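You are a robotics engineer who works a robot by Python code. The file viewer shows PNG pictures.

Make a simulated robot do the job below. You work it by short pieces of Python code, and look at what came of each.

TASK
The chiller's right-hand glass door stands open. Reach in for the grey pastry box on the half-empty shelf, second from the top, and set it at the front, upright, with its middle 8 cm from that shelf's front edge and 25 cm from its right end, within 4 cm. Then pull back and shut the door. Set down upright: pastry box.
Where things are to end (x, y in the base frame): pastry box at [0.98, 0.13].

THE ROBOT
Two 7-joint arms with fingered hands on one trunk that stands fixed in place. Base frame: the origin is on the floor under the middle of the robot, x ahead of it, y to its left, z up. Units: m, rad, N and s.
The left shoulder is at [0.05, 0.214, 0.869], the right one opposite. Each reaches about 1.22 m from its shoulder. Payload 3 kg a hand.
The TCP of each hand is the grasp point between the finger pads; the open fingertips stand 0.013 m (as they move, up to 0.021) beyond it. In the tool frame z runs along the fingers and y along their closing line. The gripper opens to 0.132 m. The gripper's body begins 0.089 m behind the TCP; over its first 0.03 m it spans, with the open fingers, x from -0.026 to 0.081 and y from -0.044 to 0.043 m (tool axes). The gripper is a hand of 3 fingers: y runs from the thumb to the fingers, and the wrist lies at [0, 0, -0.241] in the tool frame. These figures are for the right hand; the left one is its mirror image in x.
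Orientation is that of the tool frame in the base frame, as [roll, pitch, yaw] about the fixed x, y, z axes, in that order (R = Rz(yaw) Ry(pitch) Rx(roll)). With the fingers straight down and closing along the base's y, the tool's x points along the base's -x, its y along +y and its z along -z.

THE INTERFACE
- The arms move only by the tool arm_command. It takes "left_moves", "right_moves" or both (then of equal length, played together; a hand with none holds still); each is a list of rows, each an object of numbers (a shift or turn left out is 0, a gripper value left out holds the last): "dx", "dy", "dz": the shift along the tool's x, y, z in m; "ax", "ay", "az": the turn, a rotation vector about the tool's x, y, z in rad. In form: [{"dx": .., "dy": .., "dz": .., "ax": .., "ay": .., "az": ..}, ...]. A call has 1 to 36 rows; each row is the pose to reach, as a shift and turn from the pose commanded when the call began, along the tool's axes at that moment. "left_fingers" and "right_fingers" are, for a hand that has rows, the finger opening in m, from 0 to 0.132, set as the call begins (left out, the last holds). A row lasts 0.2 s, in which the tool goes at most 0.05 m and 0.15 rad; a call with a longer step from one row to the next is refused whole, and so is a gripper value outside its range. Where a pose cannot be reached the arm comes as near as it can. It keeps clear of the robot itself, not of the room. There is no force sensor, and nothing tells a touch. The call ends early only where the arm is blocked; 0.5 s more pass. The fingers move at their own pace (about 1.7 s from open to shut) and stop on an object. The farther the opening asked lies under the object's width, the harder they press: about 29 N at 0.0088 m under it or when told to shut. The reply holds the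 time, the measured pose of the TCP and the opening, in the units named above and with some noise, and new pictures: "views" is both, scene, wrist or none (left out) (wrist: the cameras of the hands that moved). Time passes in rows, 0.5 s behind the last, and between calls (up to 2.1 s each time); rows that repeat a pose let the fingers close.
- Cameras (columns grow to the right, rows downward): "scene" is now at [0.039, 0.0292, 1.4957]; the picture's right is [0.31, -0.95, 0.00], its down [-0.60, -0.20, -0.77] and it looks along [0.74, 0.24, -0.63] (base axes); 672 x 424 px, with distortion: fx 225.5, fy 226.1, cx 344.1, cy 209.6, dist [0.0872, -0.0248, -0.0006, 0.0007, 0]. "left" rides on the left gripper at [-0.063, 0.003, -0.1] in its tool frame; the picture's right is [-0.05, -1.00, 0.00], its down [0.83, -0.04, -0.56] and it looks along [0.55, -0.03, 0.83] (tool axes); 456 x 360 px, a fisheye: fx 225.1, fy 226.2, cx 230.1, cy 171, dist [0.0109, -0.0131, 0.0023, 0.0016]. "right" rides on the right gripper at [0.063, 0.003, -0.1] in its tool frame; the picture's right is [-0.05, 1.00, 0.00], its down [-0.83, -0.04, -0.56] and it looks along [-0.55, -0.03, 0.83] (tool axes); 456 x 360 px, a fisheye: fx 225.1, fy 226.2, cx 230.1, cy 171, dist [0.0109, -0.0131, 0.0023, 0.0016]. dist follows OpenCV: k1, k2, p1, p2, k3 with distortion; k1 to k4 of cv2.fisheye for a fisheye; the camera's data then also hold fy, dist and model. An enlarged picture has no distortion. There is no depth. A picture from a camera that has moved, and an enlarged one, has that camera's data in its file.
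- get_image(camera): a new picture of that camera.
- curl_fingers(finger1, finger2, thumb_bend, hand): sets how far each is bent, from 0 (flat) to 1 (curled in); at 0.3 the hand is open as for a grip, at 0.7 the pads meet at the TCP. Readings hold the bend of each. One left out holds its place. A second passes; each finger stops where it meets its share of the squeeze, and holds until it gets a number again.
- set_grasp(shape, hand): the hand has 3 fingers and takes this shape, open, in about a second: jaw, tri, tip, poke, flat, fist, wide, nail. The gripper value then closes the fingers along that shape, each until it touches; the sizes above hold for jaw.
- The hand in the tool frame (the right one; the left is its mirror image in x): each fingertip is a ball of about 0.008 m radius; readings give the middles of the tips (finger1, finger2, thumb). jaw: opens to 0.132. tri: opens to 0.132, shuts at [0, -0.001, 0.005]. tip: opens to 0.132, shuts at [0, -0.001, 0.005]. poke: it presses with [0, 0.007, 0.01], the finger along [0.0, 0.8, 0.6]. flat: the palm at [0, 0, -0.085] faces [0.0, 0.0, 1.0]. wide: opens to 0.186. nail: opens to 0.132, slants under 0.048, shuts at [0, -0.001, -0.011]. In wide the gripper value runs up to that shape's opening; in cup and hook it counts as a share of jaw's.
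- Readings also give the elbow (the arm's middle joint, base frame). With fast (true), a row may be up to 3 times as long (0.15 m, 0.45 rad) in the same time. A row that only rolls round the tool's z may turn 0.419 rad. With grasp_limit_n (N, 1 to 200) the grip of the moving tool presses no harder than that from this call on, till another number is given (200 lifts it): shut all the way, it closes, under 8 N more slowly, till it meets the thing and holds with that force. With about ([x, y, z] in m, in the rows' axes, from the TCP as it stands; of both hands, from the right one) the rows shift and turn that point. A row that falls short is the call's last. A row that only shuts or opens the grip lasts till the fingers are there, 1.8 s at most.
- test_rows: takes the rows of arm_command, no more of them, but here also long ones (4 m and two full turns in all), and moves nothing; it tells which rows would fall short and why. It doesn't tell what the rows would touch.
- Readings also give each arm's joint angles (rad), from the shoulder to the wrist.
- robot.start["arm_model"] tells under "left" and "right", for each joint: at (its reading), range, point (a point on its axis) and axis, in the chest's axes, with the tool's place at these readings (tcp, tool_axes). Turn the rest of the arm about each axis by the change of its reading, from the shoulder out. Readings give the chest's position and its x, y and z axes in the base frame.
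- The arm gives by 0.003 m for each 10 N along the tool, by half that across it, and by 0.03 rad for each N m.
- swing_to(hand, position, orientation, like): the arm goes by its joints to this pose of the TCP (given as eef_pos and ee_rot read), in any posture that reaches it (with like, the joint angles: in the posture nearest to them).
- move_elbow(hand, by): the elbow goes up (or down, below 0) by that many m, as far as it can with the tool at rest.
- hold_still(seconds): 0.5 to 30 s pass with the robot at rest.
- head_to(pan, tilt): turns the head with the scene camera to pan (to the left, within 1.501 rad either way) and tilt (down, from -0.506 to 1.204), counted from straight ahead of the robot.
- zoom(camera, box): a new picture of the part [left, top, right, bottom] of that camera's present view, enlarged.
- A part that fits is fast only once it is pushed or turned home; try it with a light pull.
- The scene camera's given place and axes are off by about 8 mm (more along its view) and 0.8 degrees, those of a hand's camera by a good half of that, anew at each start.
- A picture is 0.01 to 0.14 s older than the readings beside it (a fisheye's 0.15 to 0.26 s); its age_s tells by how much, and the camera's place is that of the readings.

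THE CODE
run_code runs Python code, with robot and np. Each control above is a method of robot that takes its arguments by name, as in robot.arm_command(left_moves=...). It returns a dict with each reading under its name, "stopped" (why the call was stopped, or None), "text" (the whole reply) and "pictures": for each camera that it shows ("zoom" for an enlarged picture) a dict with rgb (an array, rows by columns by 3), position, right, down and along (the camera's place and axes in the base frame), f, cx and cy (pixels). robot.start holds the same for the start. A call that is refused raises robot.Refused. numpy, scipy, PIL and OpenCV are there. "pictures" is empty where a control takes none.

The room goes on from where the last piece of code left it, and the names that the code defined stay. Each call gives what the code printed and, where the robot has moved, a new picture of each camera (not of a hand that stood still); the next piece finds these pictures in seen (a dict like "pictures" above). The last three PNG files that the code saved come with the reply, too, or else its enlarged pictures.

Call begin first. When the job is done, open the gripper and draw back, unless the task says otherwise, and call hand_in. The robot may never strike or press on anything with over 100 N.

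Request:
begin()

```text
The code runs in /workdir/runs/start0.
t: 0.0
left_eef_pos: [0.5586, 0.2128, 1.158]
left_ee_rot: [-3.142, -0.001, -3.141]
left_opening: 0.132
left_shape: jaw
left_bend: [0.3, 0.3, 0.3]
left_fingertips: [[-0.0121, 0.0741, 0.0053], [0.0117, 0.074, 0.0054], [0.0, -0.0747, 0.0044]]
left_joint angles: [0.044, 0.103, -0.026, 0.269, 0.051, 0.586, 1.553]
left_elbow: [0.3104, 0.208, 1.4677]
right_eef_pos: [0.5596, -0.2141, 1.1593]
right_ee_rot: [-3.141, 0.0, -3.141]
right_opening: 0.1321
right_shape: jaw
right_bend: [0.3, 0.3, 0.3]
right_fingertips: [[0.0119, 0.0745, 0.0051], [-0.0119, 0.074, 0.0049], [-0.0001, -0.0743, 0.0039]]
right_joint angles: [0.019, 0.103, -0.01, 0.269, 0.023, 0.586, -1.58]
right_elbow: [0.3075, -0.2105, 1.4684]
chest position: [-0.0004, -0.0002, 0.9541]
chest axes: [[1.0, 0.0, 0.0], [0.0, 1.0, 0.0], [0.0, 0.0, 1.0]]
head pan, tilt: [0.318, 0.686]
at 0 s; pictures: scene, right, left
```

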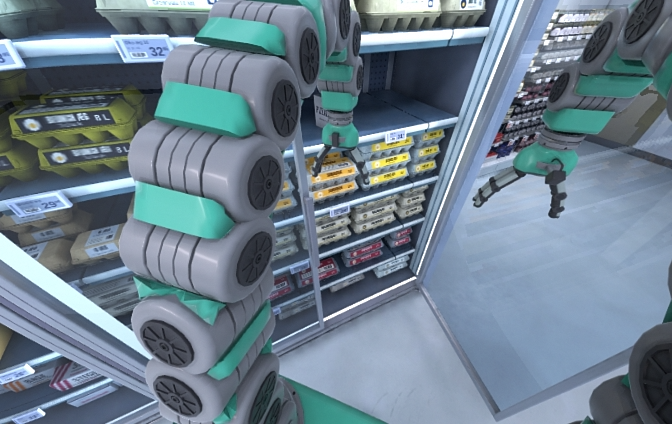

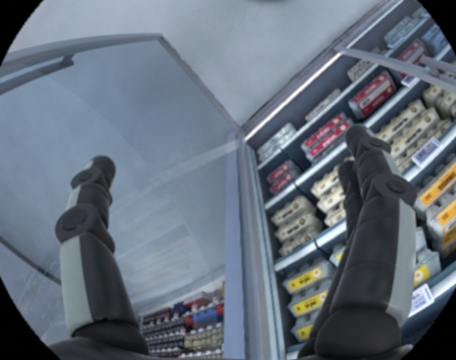

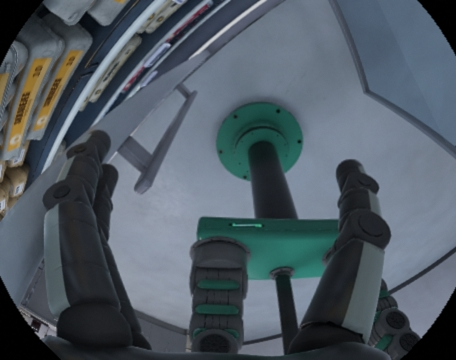

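```python
import json
s=robot.start
print({k:v for k,v in s.items() if k not in('pictures','text','arm_model')})
print(json.dumps(s['arm_model'],default=lambda o:np.asarray(o).tolist()))
for k,p in s['pictures'].items(): print(k,{a:b for a,b in p.items() if a!='rgb'})
from PIL import Image
def save(p,name,sc=2):
    im=Image.fromarray(p['rgb']); im=im.resize((im.width*sc,im.height*sc),Image.LANCZOS); im.save(name)
save(s['pictures']['scene'],'s0.png')
r=robot.head_to(pan=0.0,tilt=0.3); P1=r['pictures']['scene']; save(P1,'s1.png')
r=robot.head_to(pan=-0.6,tilt=0.5); P2=r['pictures']['scene']; save(P2,'s2.png')
```

```text
{'stopped': None, 't': 0.0, 'left_eef_pos': [0.5586, 0.2128, 1.158], 'left_ee_rot': [-3.142, -0.001, -3.141], 'left_opening': 0.132, 'left_shape': 'jaw', 'left_bend': [0.3, 0.3, 0.3], 'left_fingertips': [[-0.0121, 0.0741, 0.0053], [0.0117, 0.074, 0.0054], [0.0, -0.0747, 0.0044]], 'left_joint angles': [0.044, 0.103, -0.026, 0.269, 0.051, 0.586, 1.553], 'left_elbow': [0.3104, 0.208, 1.4677], 'right_eef_pos': [0.5596, -0.2141, 1.1593], 'right_ee_rot': [-3.141, 0.0, -3.141], 'right_opening': 0.1321, 'right_shape': 'jaw', 'right_bend': [0.3, 0.3, 0.3], 'right_fingertips': [[0.0119, 0.0745, 0.0051], [-0.0119, 0.074, 0.0049], [-0.0001, -0.0743, 0.0039]], 'right_joint angles': [0.019, 0.103, -0.01, 0.269, 0.023, 0.586, -1.58], 'right_elbow': [0.3075, -0.2105, 1.4684], 'chest position': [-0.0004, -0.0002, 0.9541], 'chest axes': [[1.0, 0.0, 0.0], [0.0, 1.0, 0.0], [0.0, 0.0, 1.0]], 'head pan, tilt': [0.318, 0.686]}
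{"left": {"at": [0.04311, 0.1028, -0.02566, 0.26861, 0.04992, 0.58608, 1.55282], "range": [[-2.46091, 2.46091], [-0.41888, 0.64577], [-0.62832, 0.62832], [-0.29671, 0.64577], [-2.86234, 2.86234], [-0.68068, 0.68068], [-3.00197, 3.00197]], "point": [[0.05, 0.2137, -0.085], [0.0732, 0.2147, 0.1495], [0.1193, 0.2148, 0.2939], [0.3087, 0.2092, 0.5128], [0.3831, 0.2106, 0.5269], [0.5591, 0.2138, 0.4466], [0.5591, 0.2137, 0.3866]], "axis": [[0.0, 0.0, 1.0], [-0.1291, 2.9972, 0.0], [-1.9038, -0.082, 0.6074], [-0.1095, 3.9937, 0.196], [-0.9824, -0.0178, -0.1861], [-0.0543, 2.9995, -0.0002], [0.0002, 0.0001, 1.0]], "slides": [false, false, false, false, false, false, false], "tcp": [0.559, 0.2137, 0.2052], "tool_axes": [[-1.0, -0.0001, 0.0002], [-0.0001, 1.0, -0.0001], [-0.0002, -0.0001, -1.0]]}, "right": {"at": [0.01885, 0.10297, -0.01134, 0.26878, 0.02199, 0.58573, -1.57882], "range": [[-2.46091, 2.46091], [-0.41888, 0.64577], [-0.62832, 0.62832], [-0.29671, 0.64577], [-2.86234, 2.86234], [-0.68068, 0.68068], [-3.00197, 3.00197]], "point": [[0.05, -0.2138, -0.085], [0.0733, -0.2142, 0.1495], [0.1193, -0.2142, 0.2939], [0.3086, -0.2117, 0.513], [0.383, -0.2123, 0.527], [0.559, -0.2137, 0.4466], [0.559, -0.2137, 0.3866]], "axis": [[0.0, 0.0, -1.0], [0.0565, 2.9995, 0.0], [1.905, -0.0359, -0.608], [0.0478, 3.9988, -0.0861], [0.9826, -0.0077, 0.1856], [0.0236, 2.9999, 0.0], [0.0001, 0.0, -1.0]], "slides": [false, false, false, false, false, false, false], "tcp": [0.559, -0.2137, 0.2053], "tool_axes": [[-1.0, -0.0001, -0.0001], [-0.0001, 1.0, 0.0], [0.0001, 0.0, -1.0]]}}
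scene {'position': array([0.039 , 0.0292, 1.4957]), 'right': array([ 0.3117, -0.9502,  0.    ]), 'down': array([-0.6015, -0.1973, -0.7742]), 'along': array([ 0.7356,  0.2413, -0.633 ]), 'f': 225.5, 'cx': 344.1, 'cy': 209.6, 'fy': 226.1, 'dist': array([ 0.0872, -0.0248, -0.0006,  0.0007,  0.    ]), 'model': 'radial', 'age_s': 0.019}
right {'position': array([ 0.4973, -0.2115,  1.2594]), 'right': array([5.310e-02, 9.986e-01, 6.000e-04]), 'down': array([ 0.8304, -0.0444,  0.5555]), 'along': array([ 0.5547, -0.029 , -0.8316]), 'f': 225.1, 'cx': 230.1, 'cy': 171.0, 'fy': 226.2, 'dist': array([ 0.0109, -0.0131,  0.0023,  0.0016]), 'model': 'fisheye', 'age_s': 0.217}
left {'position': array([0.6219, 0.2167, 1.2611]), 'right': array([ 5.130e-02, -9.986e-01, -8.000e-04]), 'down': array([-0.8303, -0.0431,  0.5556]), 'along': array([-0.555 , -0.0277, -0.8314]), 'f': 225.1, 'cx': 230.1, 'cy': 171.0, 'fy': 226.2, 'dist': array([ 0.0109, -0.0131,  0.0023,  0.0016]), 'model': 'fisheye', 'age_s': 0.243}
at 3 s; pictures: scene, s0.png, s1.png, s2.png
```

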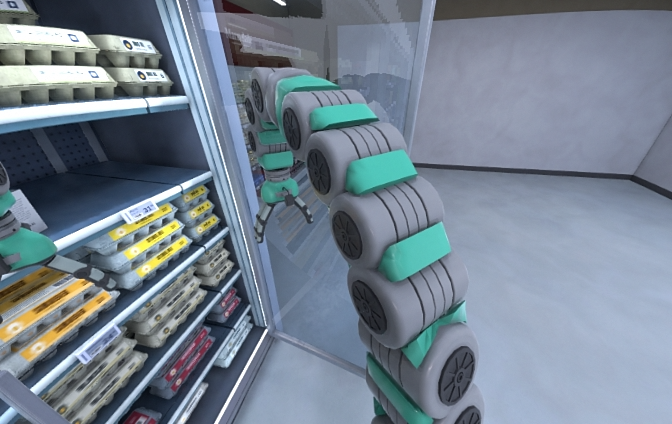

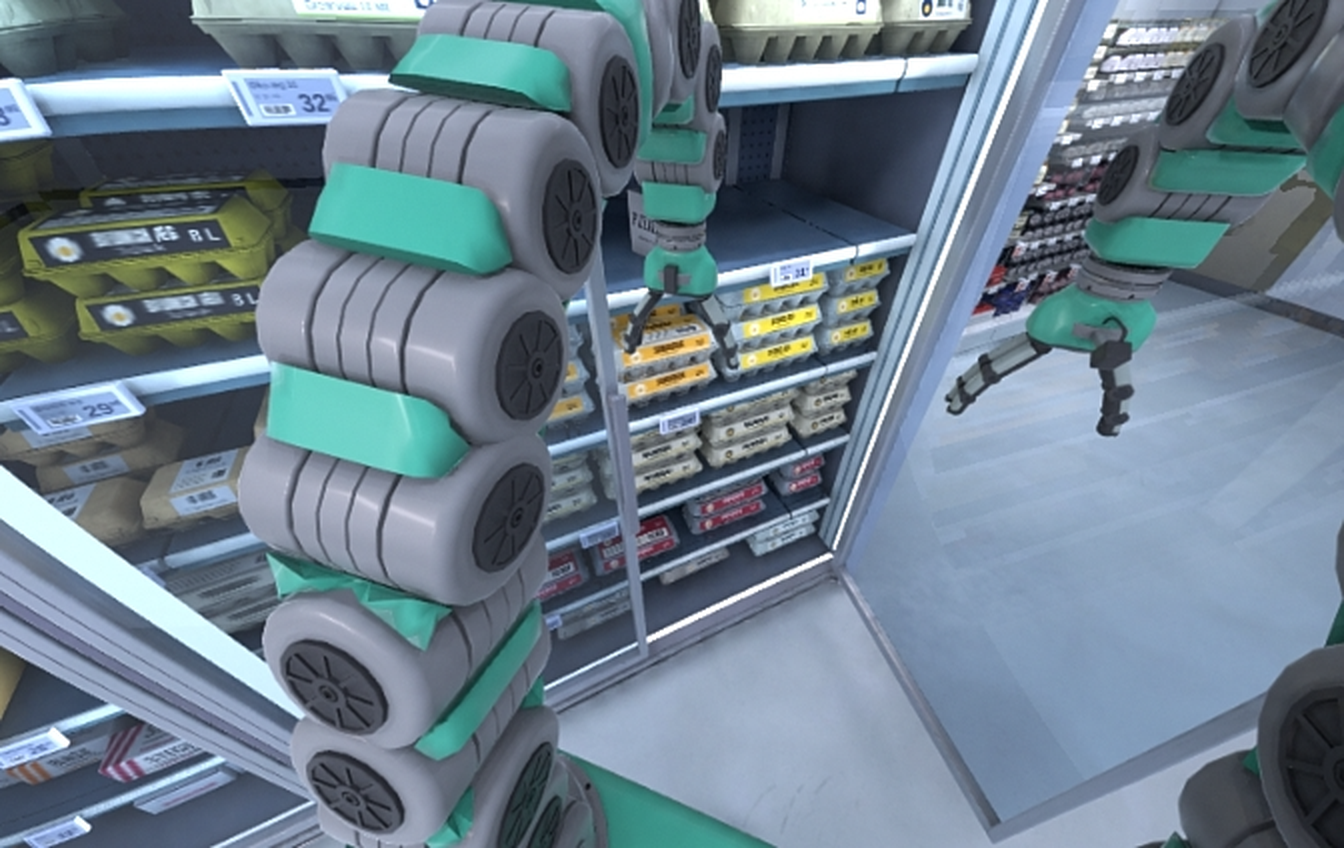

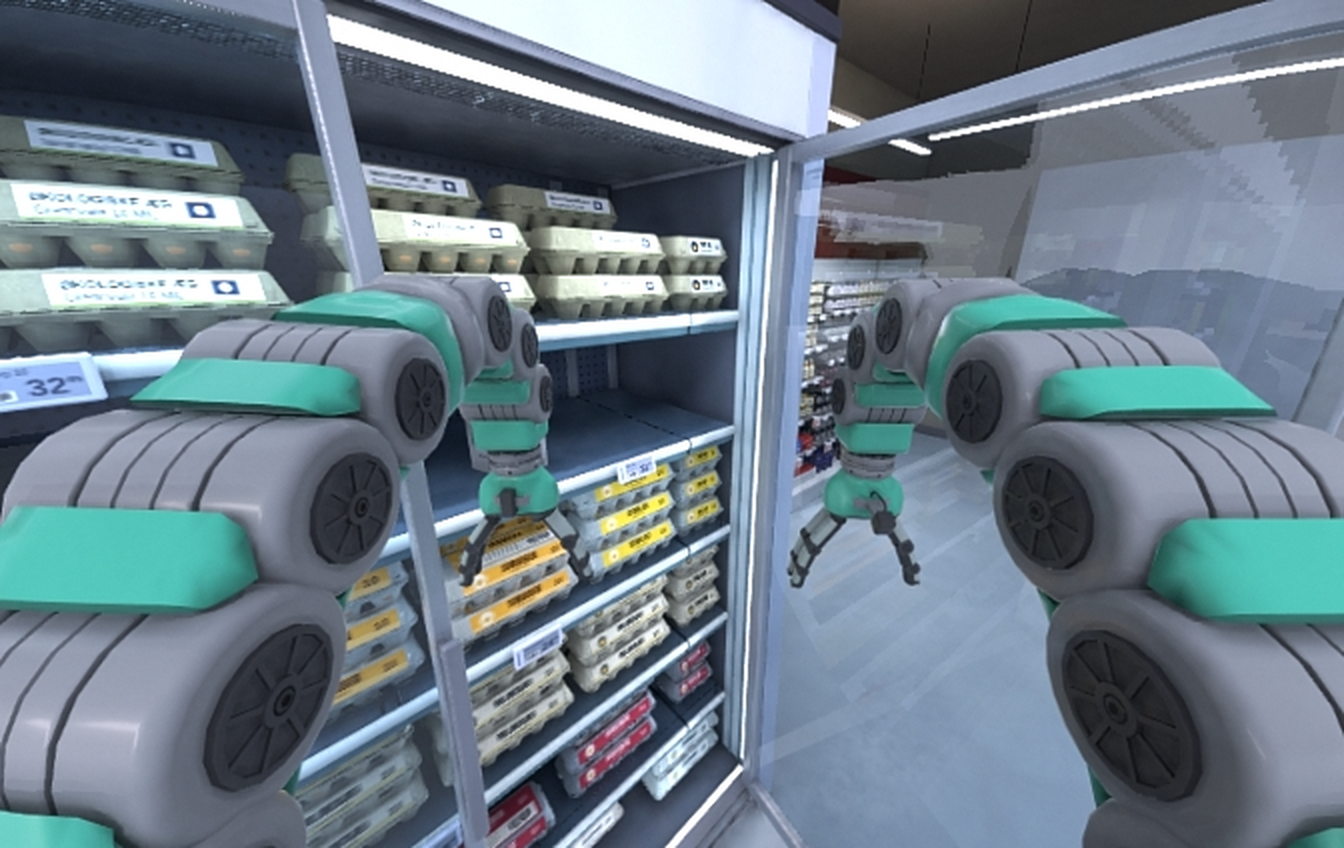

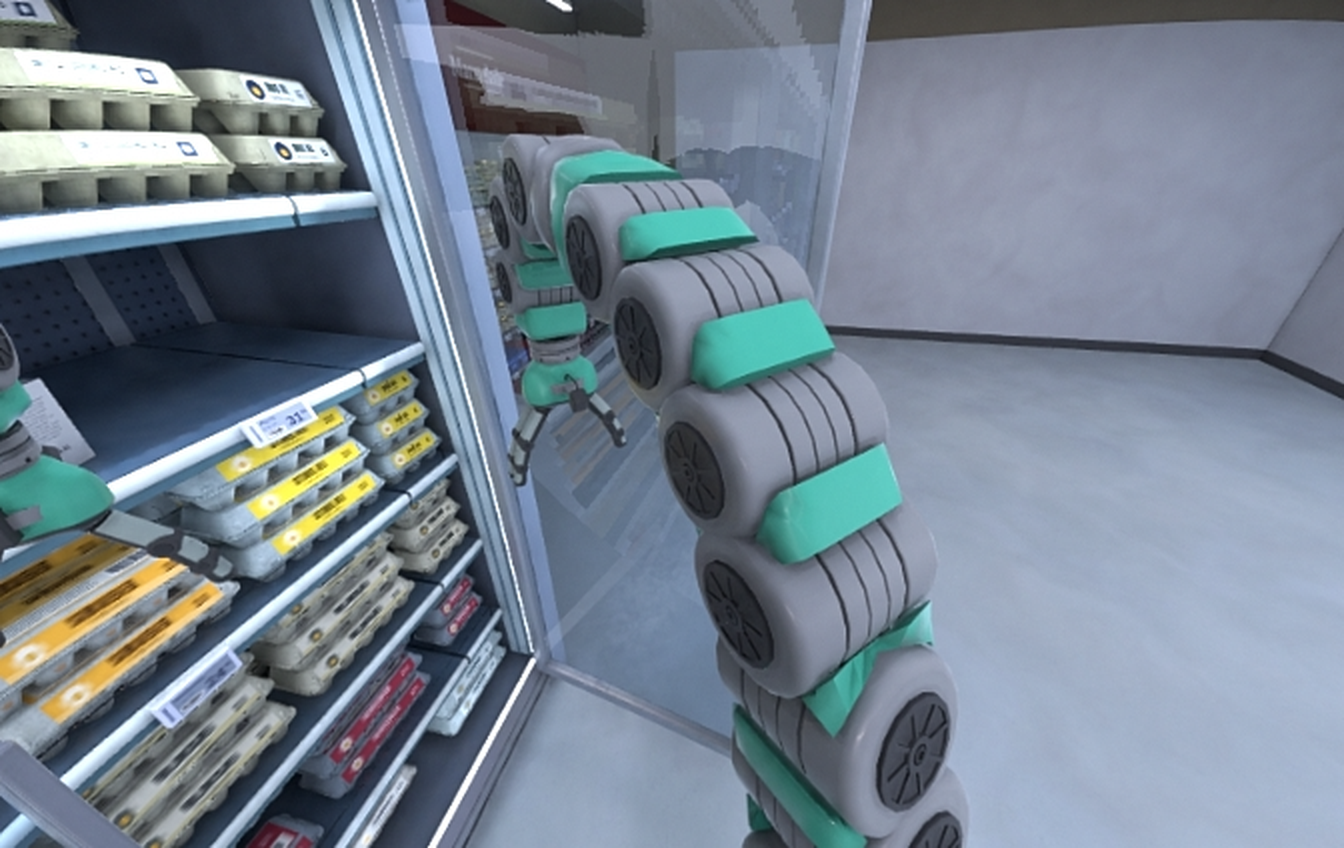

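```python
import cv2
from scipy.spatial.transform import Rotation as Ro
np.set_printoptions(precision=4,suppress=True)
def Kof(p): return np.array([[p['f'],0,p['cx']],[0,p.get('fy',p['f']),p['cy']],[0,0,1.]])
def Rc(p): return np.stack([p['right'],p['down'],p['along']],1)
def ray(p,u,v):
    pt=np.array([[[u,v]]],float); K=Kof(p); m=p.get('model')
    if m=='fisheye': x=cv2.fisheye.undistortPoints(pt,K,np.array(p['dist'],float))[0,0]
    elif m=='radial': x=cv2.undistortPointsIter(pt,K,np.array(p['dist'],float),None,None,(3,100,1e-9))[0,0]
    else: x=np.array([(u-p['cx'])/K[0,0],(v-p['cy'])/K[1,1]])
    d=Rc(p)@np.array([x[0],x[1],1.]); return np.array(p['position']),d/np.linalg.norm(d)
def proj(p,X):
    X=np.atleast_2d(X).astype(float); c=(X-p['position'])@Rc(p); K=Kof(p); m=p.get('model')
    if m=='fisheye':
        r=np.hypot(c[:,0],c[:,1]); th=np.arctan2(r,c[:,2]); k=p['dist']
        td=th*(1+k[0]*th**2+k[1]*th**4+k[2]*th**6+k[3]*th**8)
        return np.stack([K[0,0]*td*c[:,0]/r+K[0,2],K[1,1]*td*c[:,1]/r+K[1,2]],1)
    d=np.array(p['dist'],float) if m=='radial' else np.zeros(5)
    return cv2.projectPoints(c,np.zeros(3),np.zeros(3),K,d)[0][:,0]
def onz(p,u,v,z):
    o,d=ray(p,u,v); return o+d*(z-o[2])/d[2]
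def onplane(p,u,v,P,n):
    o,d=ray(p,u,v); return o+d*((np.array(P)-o)@n)/(d@n)
def tri(obs):
    A=np.zeros((3,3));b=np.zeros(3);rs=[ray(*o) for o in obs]
    for o,d in rs:
        M=np.eye(3)-np.outer(d,d);A+=M;b+=M@o
    X=np.linalg.solve(A,b); return X,[np.linalg.norm(np.cross(X-o,d)) for o,d in rs]
P0=s['pictures']['scene']; PR=s['pictures']['right']; PL=s['pictures']['left']
for uv in [(838,572),(995,838),(560,730),(650,665)]:
    print(uv,onz(P0,uv[0]/2,uv[1]/2,0),onz(P0,uv[0]/2,uv[1]/2,0.1))
print(tri([(P0,419,284),(PR,243,135)]))
print(tri([(P0,497,418),(PR,161,36),(PL,364,93)]))
print(P1['position'],P2['position'])
r=robot.head_to(pan=-1.1,tilt=0.6); P3=r['pictures']['scene']; save(P3,'s3.png')
r=robot.head_to(pan=1.0,tilt=0.6); P4=r['pictures']['scene']; save(P4,'s4.png')
save(PR,'r0.png',3)
```

```text
(838, 572) [ 1.1102 -0.1963  0.    ] [ 1.0386 -0.1812  0.1   ]
(995, 838) [ 0.5109 -0.5836  0.    ] [ 0.4794 -0.5426  0.1   ]
(560, 730) [0.3669 0.5136 0.    ] [0.3449 0.4812 0.1   ]
(650, 665) [ 0.5971  0.3374 -0.    ] [0.5598 0.3168 0.1   ]
(array([ 0.9951, -0.1688,  0.1806]), [np.float64(0.0008066771980919916), np.float64(0.0008066771980921097)])
(array([ 0.4503, -0.5128,  0.1903]), [np.float64(0.008838439233520023), np.float64(0.013068252194333857), np.float64(0.009440347106581516)])
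[0.0534 0.0002 1.5343] [ 0.0327 -0.0565  1.5138]
at 6 s; pictures: scene, s3.png, s4.png, r0.png
```

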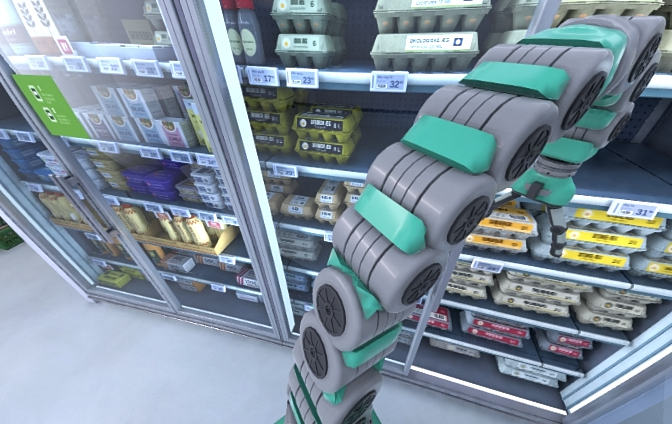

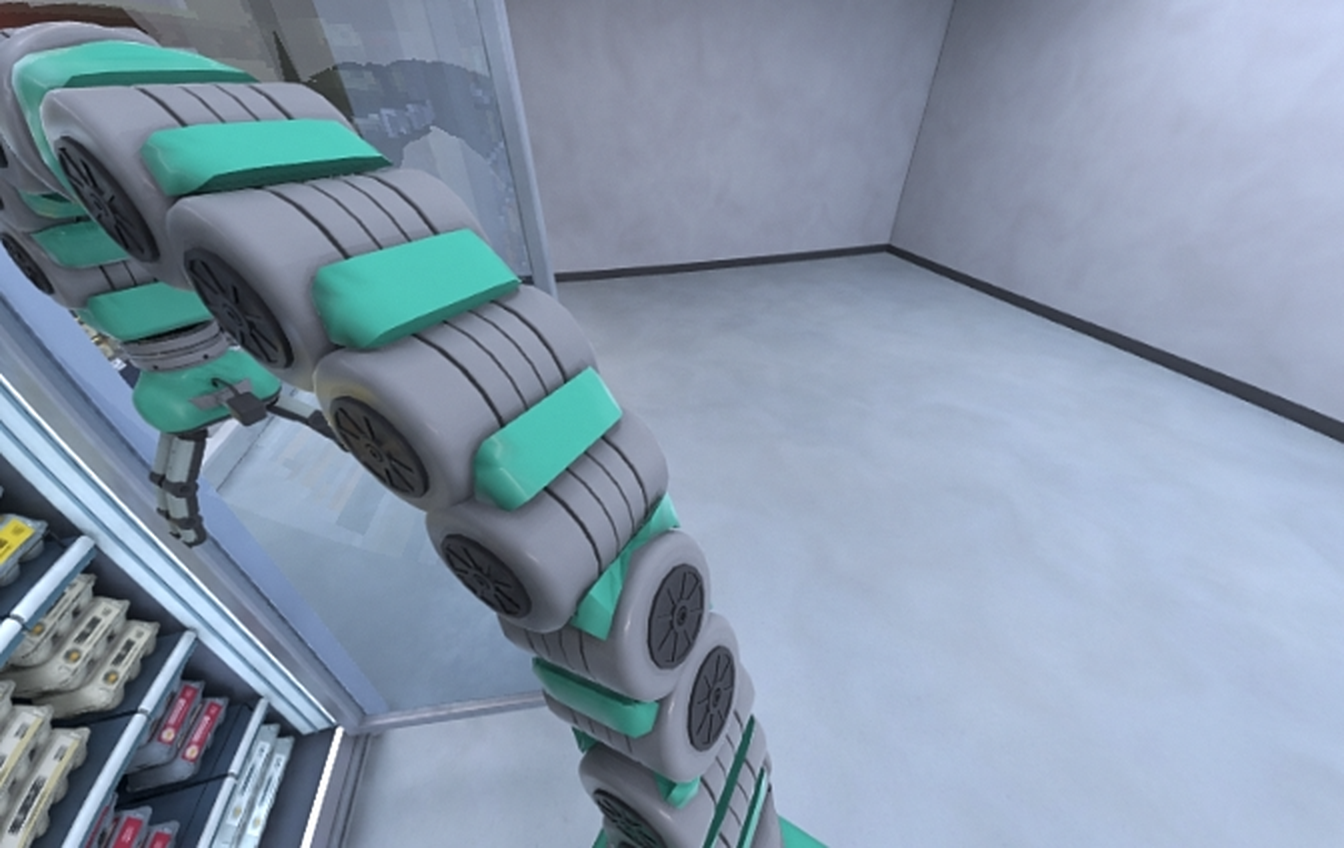

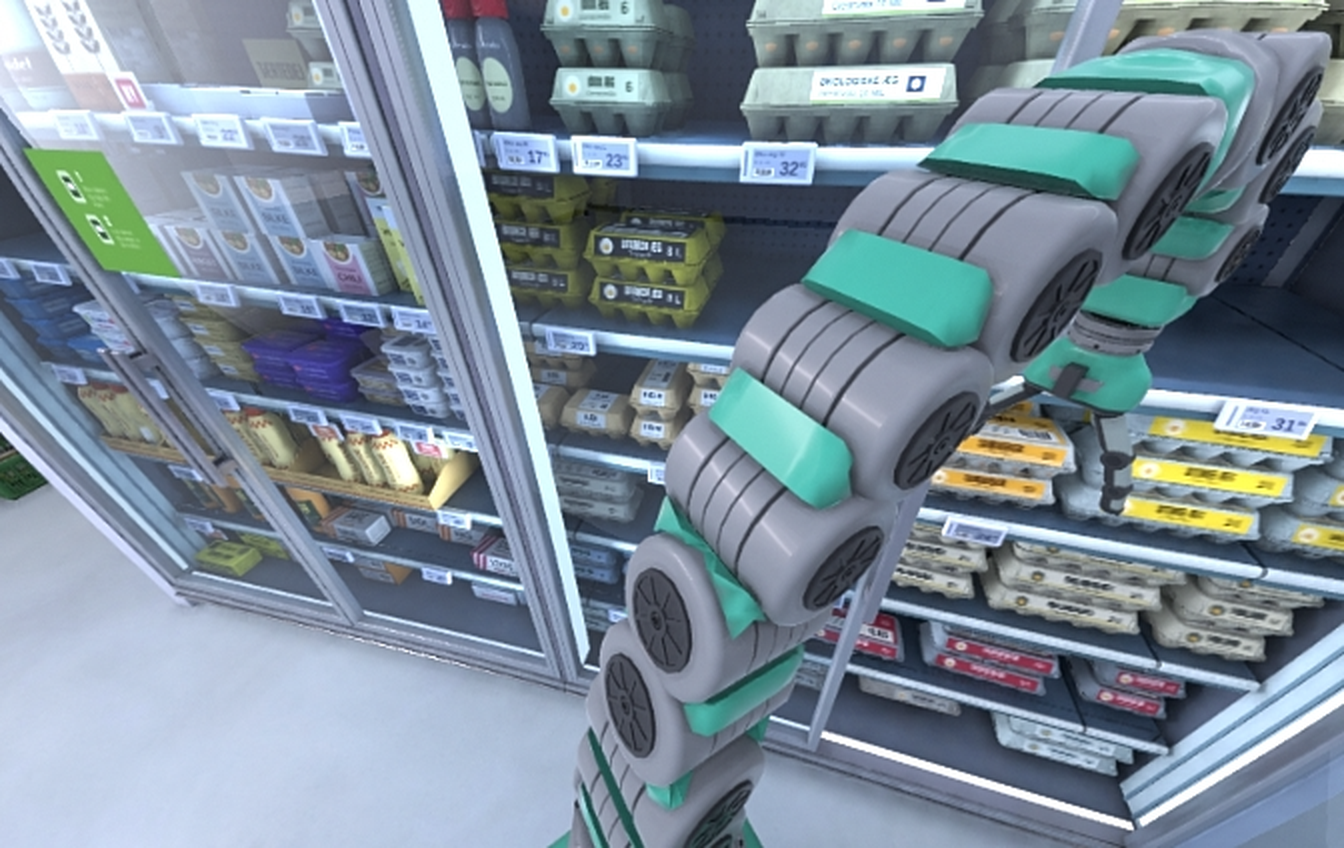

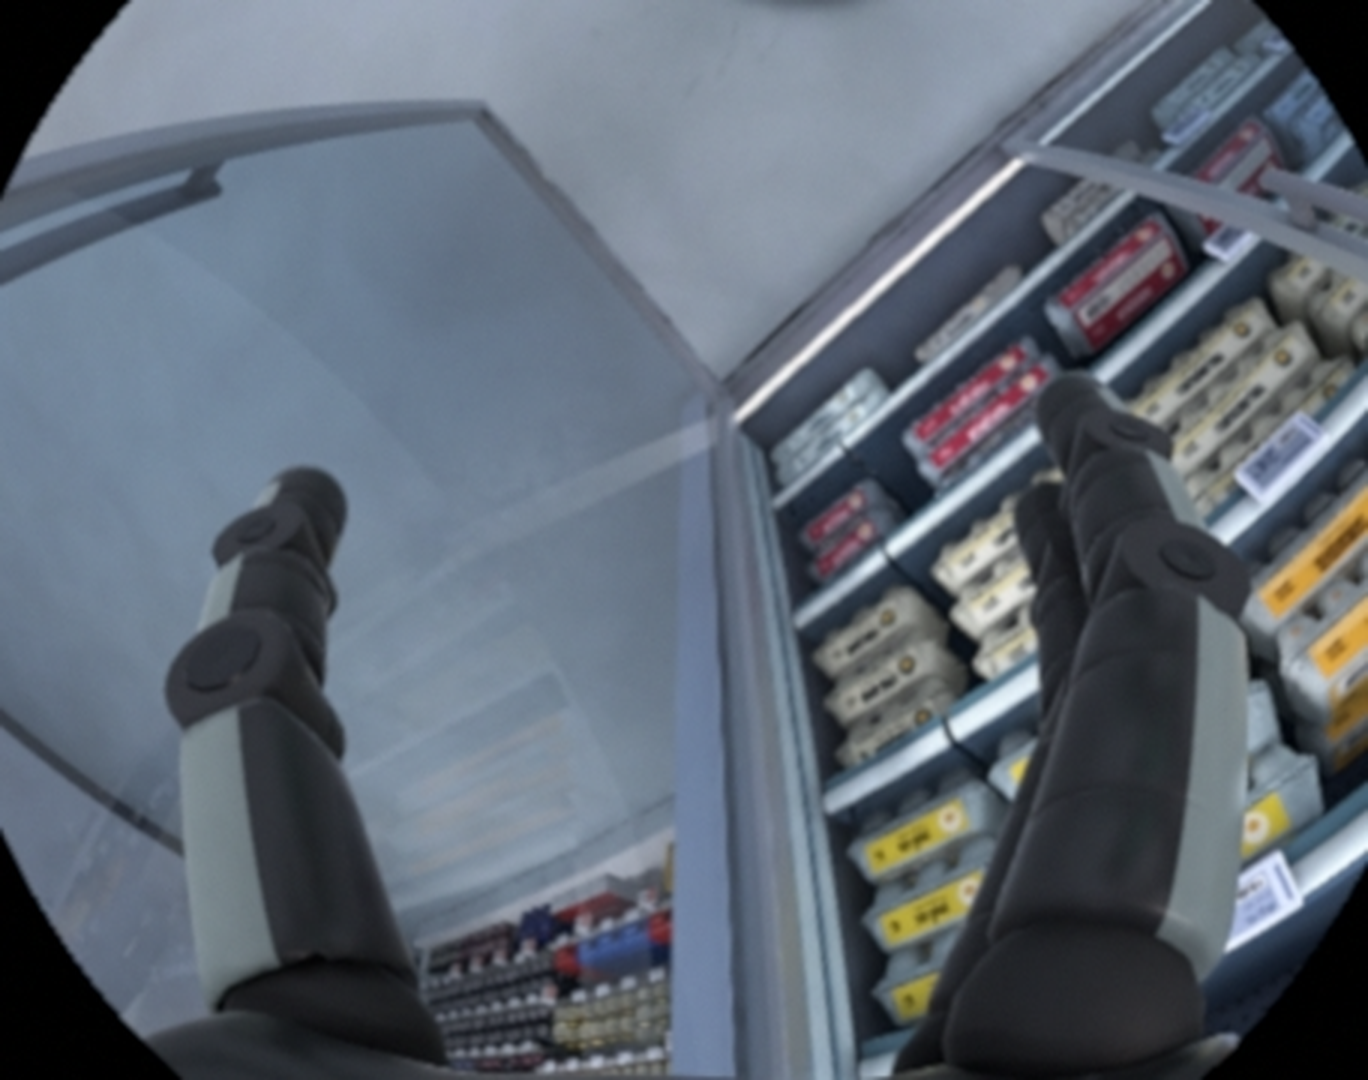

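```python
L_=0.0757
def Rx(a): return Ro.from_rotvec([a,0,0]).as_matrix()
def Ry(a): return Ro.from_rotvec([0,a,0]).as_matrix()
def Rz(a): return Ro.from_rotvec([0,0,a]).as_matrix()
def Rx(a): c,s_=np.cos(a),np.sin(a); return np.array([[1,0,0],[0,c,-s_],[0,s_,c]])
def Ry(a): c,s_=np.cos(a),np.sin(a); return np.array([[c,0,s_],[0,1,0],[-s_,0,c]])
def Rz(a): c,s_=np.cos(a),np.sin(a); return np.array([[c,-s_,0],[s_,c,0],[0,0,1]])
def fk(hand,q):
    g=1 if hand=='left' else -1
    p=np.array([0.05,0.2137*g,0.869]); pts=[p]; R=Rz(g*q[0]); p=p+R[:,2]*0.085; pts.append(p)
    for M in [Ry(q[1])]*3+[Rx(-g*q[2])]*2+[Ry(q[3])]*4:
        R=R@M; p=p+R[:,2]*L_; pts.append(p)
    R=R@Rz(-g*q[4]); p=p+R[:,2]*0.0654; pts.append(p)
    for d in (L_,L_,0.06):
        R=R@Ry(q[5]); p=p+R[:,2]*d; pts.append(p)
    R=R@Rz(-g*q[6]+g*np.pi/2)
    pts.append(p+R[:,2]*0.07); p=p+R[:,2]*0.1814; pts.append(p)
    return p,R,np.array(pts)
for h in('left','right'):
    p,R,pts=fk(h,s['arm_model'][h]['at']); print(p,R,pts[9]); 
QR=np.array(s['arm_model']['left']['range'])
print(tri([(P0,617/2,397/2),(PL,143,190)]))
print(tri([(P0,645/2,655/2),(PR,1010/3,148/3)]))
print(tri([(P1,740/2,317/2),(P2,378/2,205/2),(P0,978/2,66/2)]))
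print(tri([(P1,733/2,431/2),(P2,425/2,350/2),(P0,914/2,240/2),(PR,862/3,1055/3)]))
print(tri([(P1,637/2,468/2),(P2,282/2,423/2),(P0,791/2,271/2),(P4,1267/2,418/2)]))
```

```text
[0.5586 0.2137 1.1589] [[-1.     -0.0002 -0.0001]
 [-0.0002  1.     -0.0002]
 [ 0.0001 -0.0002 -1.    ]] [0.3084 0.2092 1.4665]
[ 0.5587 -0.2136  1.1589] [[ 1.      0.0002  0.0003]
 [ 0.0002 -1.     -0.    ]
 [ 0.0003  0.     -1.    ]] [ 0.3084 -0.2117  1.4666]
(array([0.4993, 0.2872, 1.1133]), [np.float64(0.00046447096353488825), np.float64(0.000464470963535072)])
(array([0.5427, 0.3152, 0.1802]), [np.float64(0.009572195702313293), np.float64(0.00957219570231344)])
(array([ 1.1461, -0.1216,  1.4455]), [np.float64(0.004019300218904218), np.float64(0.0026917522775463595), np.float64(0.0021919168526612198)])
(array([ 1.1159, -0.1105,  1.1688]), [np.float64(0.007373767516769354), np.float64(0.011539378735068908), np.float64(0.00355861180747974), np.float64(0.01676960159308907)])
(array([1.0073, 0.1179, 1.1211]), [np.float64(0.002966570458216205), np.float64(0.0003200164872689339), np.float64(0.0037840049491707373), np.float64(0.006316379154391416)])
at 6 s; pictures: none, as the robot has not moved
```

```python
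def fk(hand,q):
    g=1 if hand=='left' else -1
    p=np.array([0.05,0.2137*g,0.869]); pts=[p]; R=Rz(g*q[0]); p=p+R[:,2]*0.085; pts.append(p)
    for M in [Ry(q[1])]*3+[Rx(-g*q[2])]*2+[Ry(q[3])]*4:
        R=R@M; p=p+R[:,2]*L_; pts.append(p)
    R=R@Rz(-g*q[4]); p=p+R[:,2]*0.0654; pts.append(p)
    for d in (L_,L_,0.06):
        R=R@Ry(q[5]); p=p+R[:,2]*d; pts.append(p)
    R=R@Rz(-g*q[6]+np.pi/2)
    pts.append(p+R[:,2]*0.07); p=p+R[:,2]*0.1814; pts.append(p)
    return p,R,np.array(pts)
ST=dict(r)
def upd(r):
    ST.update({k:v for k,v in r.items() if k not in('text',)}); return r
def pose(h): return np.array(ST[h+'_eef_pos']),Ro.from_euler('xyz',ST[h+'_ee_rot']).as_matrix()
def jq(h): return np.array(ST[h+'_joint angles'])
def mkrows(h,wps,step=0.03,astep=0.1):
    p0,R0=pose(h); pa,Ra=p0,R0; rows=[]
    for pb,Rb in wps:
        pb=pa if pb is None else np.array(pb,float); Rb=Ra if Rb is None else Rb
        rv=Ro.from_matrix(Ra.T@Rb).as_rotvec()
        n=max(1,int(np.ceil(max(np.linalg.norm(pb-pa)/step,np.linalg.norm(rv)/astep))))
        for i in range(1,n+1):
            p=pa+(pb-pa)*i/n; R=Ra@Ro.from_rotvec(rv*i/n).as_matrix()
            d=R0.T@(p-p0); a=Ro.from_matrix(R0.T@R).as_rotvec()
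            rows.append(dict(zip(['dx','dy','dz','ax','ay','az'],map(float,[*d,*a]))))
        pa,Ra=pb,Rb
    return rows
def show(h):
    print(h,'pos',ST[h+'_eef_pos'],'rot',ST[h+'_ee_rot'],'open',ST[h+'_opening'],'q',ST[h+'_joint angles'],'stopped',ST.get('stopped'))
def move(h,wps,step=0.03,astep=0.1,fingers=None,**kw):
    rows=mkrows(h,wps,step,astep)
    assert len(rows)<=36,len(rows)
    a={h+'_moves':rows}
    if fingers is not None: a[h+'_fingers']=fingers
    r=upd(robot.arm_command(**a,**kw)); show(h); return r
def head(pan,tilt):
    r=upd(robot.head_to(pan=pan,tilt=tilt)); return r['pictures']['scene']
head(0.35,0.4)
r=move('left',[([0.55,0.14,1.17],None),([0.36,0.14,1.17],None)],step=0.02)
print(r['text']); print(fk('left',jq('left'))[0])
```

```text
left pos [0.3621, 0.1429, 1.1721] rot [3.14, 0.003, 3.14] open 0.132 q [-0.099, -0.068, -0.089, 0.419, 0.175, 0.557, 1.651] stopped None
t: 11.1
left_eef_pos: [0.3621, 0.1429, 1.1721]
left_ee_rot: [3.14, 0.003, 3.14]
left_opening: 0.132
left_shape: jaw
left_bend: [0.3, 0.3, 0.3]
left_fingertips: [[-0.0121, 0.0741, 0.0053], [0.0117, 0.074, 0.0054], [0.0, -0.0747, 0.0044]]
left_joint angles: [-0.099, -0.068, -0.089, 0.419, 0.175, 0.557, 1.651]
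left_elbow: [0.109, 0.1617, 1.4958]
right_eef_pos: [0.5596, -0.2141, 1.1593]
right_ee_rot: [-3.141, 0.0, -3.141]
right_opening: 0.1321
right_shape: jaw
right_bend: [0.3, 0.3, 0.3]
right_fingertips: [[0.0119, 0.0745, 0.0051], [-0.0119, 0.074, 0.0049], [-0.0001, -0.0743, 0.0039]]
right_joint angles: [0.019, 0.103, -0.01, 0.269, 0.023, 0.586, -1.58]
right_elbow: [0.3075, -0.2105, 1.4684]
left joints allow a turn about the tool's z of: [5.585, -1.92]
chest position: [-0.0004, -0.0002, 0.9541]
chest axes: [[1.0, 0.0, 0.0], [0.0, 1.0, 0.0], [0.0, 0.0, 1.0]]
head pan, tilt: [0.351, 0.401]
[0.3589 0.142  1.1708]
at 11 s; pictures: scene, left
```

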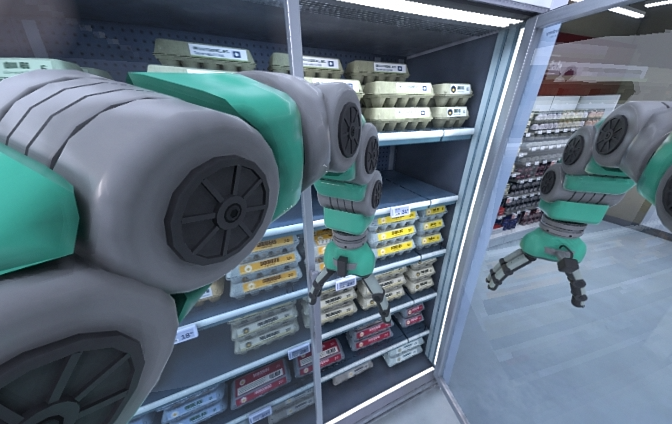

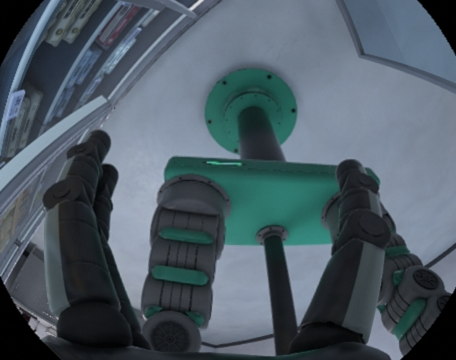

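```python
n_=np.array([0.71,0.704,0]); n_/=np.linalg.norm(n_)
for q2,q4,q6 in [(-0.05,0.5,0.55),(-0.08,0.5,0.5),(-0.08,0.55,0.45),(-0.06,0.45,0.6),(-0.1,0.5,0.55),(-0.08,0.4,0.66),(-0.08,0.35,0.66)]:
    p,R,pts=fk('left',[0,q2,0,q4,0,q6,1.57])
    print((q2,q4,q6),'tcp',p,'xmin',pts[:,0].min()-0.05,'xmax',pts[:,0].max()-0.05,'z',R[:,2])
```

```text
(-0.05, 0.5, 0.55) tcp [0.2779 0.2137 1.072 ] xmin -0.04527821263870963 xmax 0.31259682455503307 z [-0.3508  0.     -0.9365]
(-0.08, 0.5, 0.5) tcp [0.3183 0.2137 1.0913] xmin -0.07209219703576708 xmax 0.29678765094325826 z [-0.1181  0.     -0.993 ]
(-0.08, 0.55, 0.45) tcp [0.2948 0.2137 1.0378] xmin -0.07209219703576708 xmax 0.285248019990077 z [-0.1676  0.     -0.9859]
(-0.06, 0.45, 0.6) tcp [0.2944 0.2137 1.1309] xmin -0.054259105507269825 xmax 0.3107050451101344 z [-0.2748  0.     -0.9615]
(-0.1, 0.5, 0.55) tcp [0.2689 0.2137 1.1068] xmin -0.08970929691414126 xmax 0.2688352578847182 z [-0.2069  0.     -0.9784]
(-0.08, 0.4, 0.66) tcp [0.2845 0.2137 1.1993] xmin -0.07209219703576708 xmax 0.28207338870163357 z [-0.1971  0.     -0.9804]
(-0.08, 0.35, 0.66) tcp [0.3243 0.2137 1.2566] xmin -0.07209219703576708 xmax 0.2742685085685959 z [ 0.0016  0.     -1.    ]
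at 11 s; pictures: none, as the robot has not moved
```

```python
def swingq(h,q):
    p,R,_=fk(h,q)
    r=upd(robot.swing_to(hand=h,position=p.tolist(),orientation=Ro.from_matrix(R).as_euler('xyz').tolist(),like=[float(x) for x in q])); show(h); return r
q=[0,-0.08,0,0.42,0,0.65,1.57]
swingq('left',q)
q[0]=0.4; swingq('left',q)
```

```text
left pos [0.2743, 0.2142, 1.179] rot [-3.138, -0.24, -3.14] open 0.132 q [0.03, -0.082, -0.017, 0.421, 0.03, 0.648, 1.536] stopped None
left pos [0.2573, 0.3007, 1.1778] rot [3.138, -0.249, -2.741] open 0.132 q [0.398, -0.08, 0.0, 0.421, -0.002, 0.651, 1.574] stopped None
at 14 s; pictures: scene, left
```

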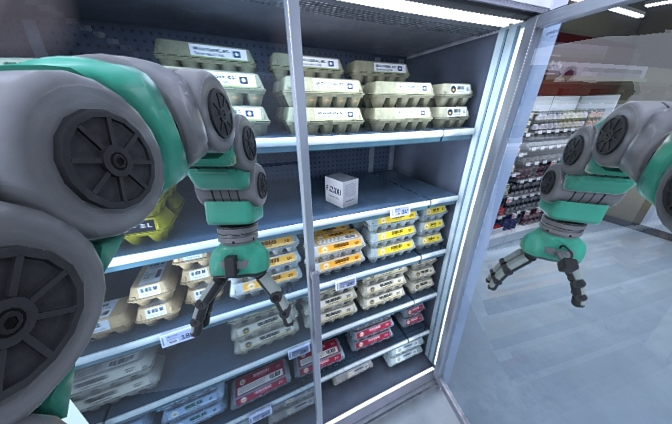

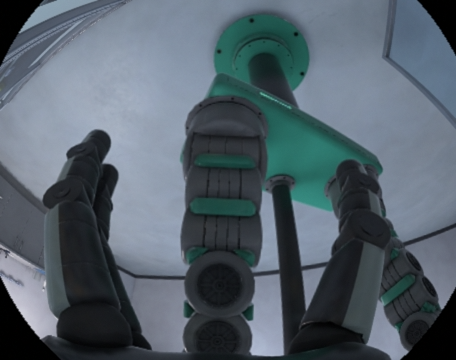

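```python
for a in (0.8,1.2,1.6,2.0):
    q[0]=a; swingq('left',q)
A1=head(0.35,0.4); save(A1,'a1.png')
Z1=upd(robot.zoom(camera='scene',box=[286,150,398,221]))['pictures']['zoom']; print(Z1['rgb'].shape,{a:b for a,b in Z1.items() if a!='rgb'}); save(Z1,'z1.png',2)
Z2=robot.zoom(camera='scene',box=[280,110,500,250])['pictures']['zoom']; save(Z2,'z2.png',2)
```

```text
left pos [0.2059, 0.3749, 1.1787] rot [-3.141, -0.245, -2.345] open 0.132 q [0.813, -0.08, -0.007, 0.421, 0.012, 0.649, 1.553] stopped None
left pos [0.132, 0.4217, 1.1793] rot [-3.141, -0.248, -1.939] open 0.132 q [1.204, -0.08, -0.002, 0.421, 0.003, 0.649, 1.571] stopped None
left pos [0.044, 0.4379, 1.1775] rot [-3.139, -0.248, -1.546] open 0.132 q [1.592, -0.08, 0.007, 0.421, -0.007, 0.651, 1.58] stopped None
left pos [-0.0435, 0.4184, 1.1796] rot [3.142, -0.249, -1.144] open 0.132 q [1.995, -0.08, 0.002, 0.419, -0.003, 0.651, 1.574] stopped None
(422, 672, 3) {'position': array([0.0461, 0.0352, 1.5238]), 'right': array([ 0.3435, -0.9391,  0.    ]), 'down': array([-0.3668, -0.1342, -0.9206]), 'along': array([ 0.8645,  0.3162, -0.3906]), 'f': 1352.7, 'cx': 348.6, 'cy': 354.1, 'age_s': 0.04}
at 23 s; pictures: scene, left, a1.png, z1.png, z2.png
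```

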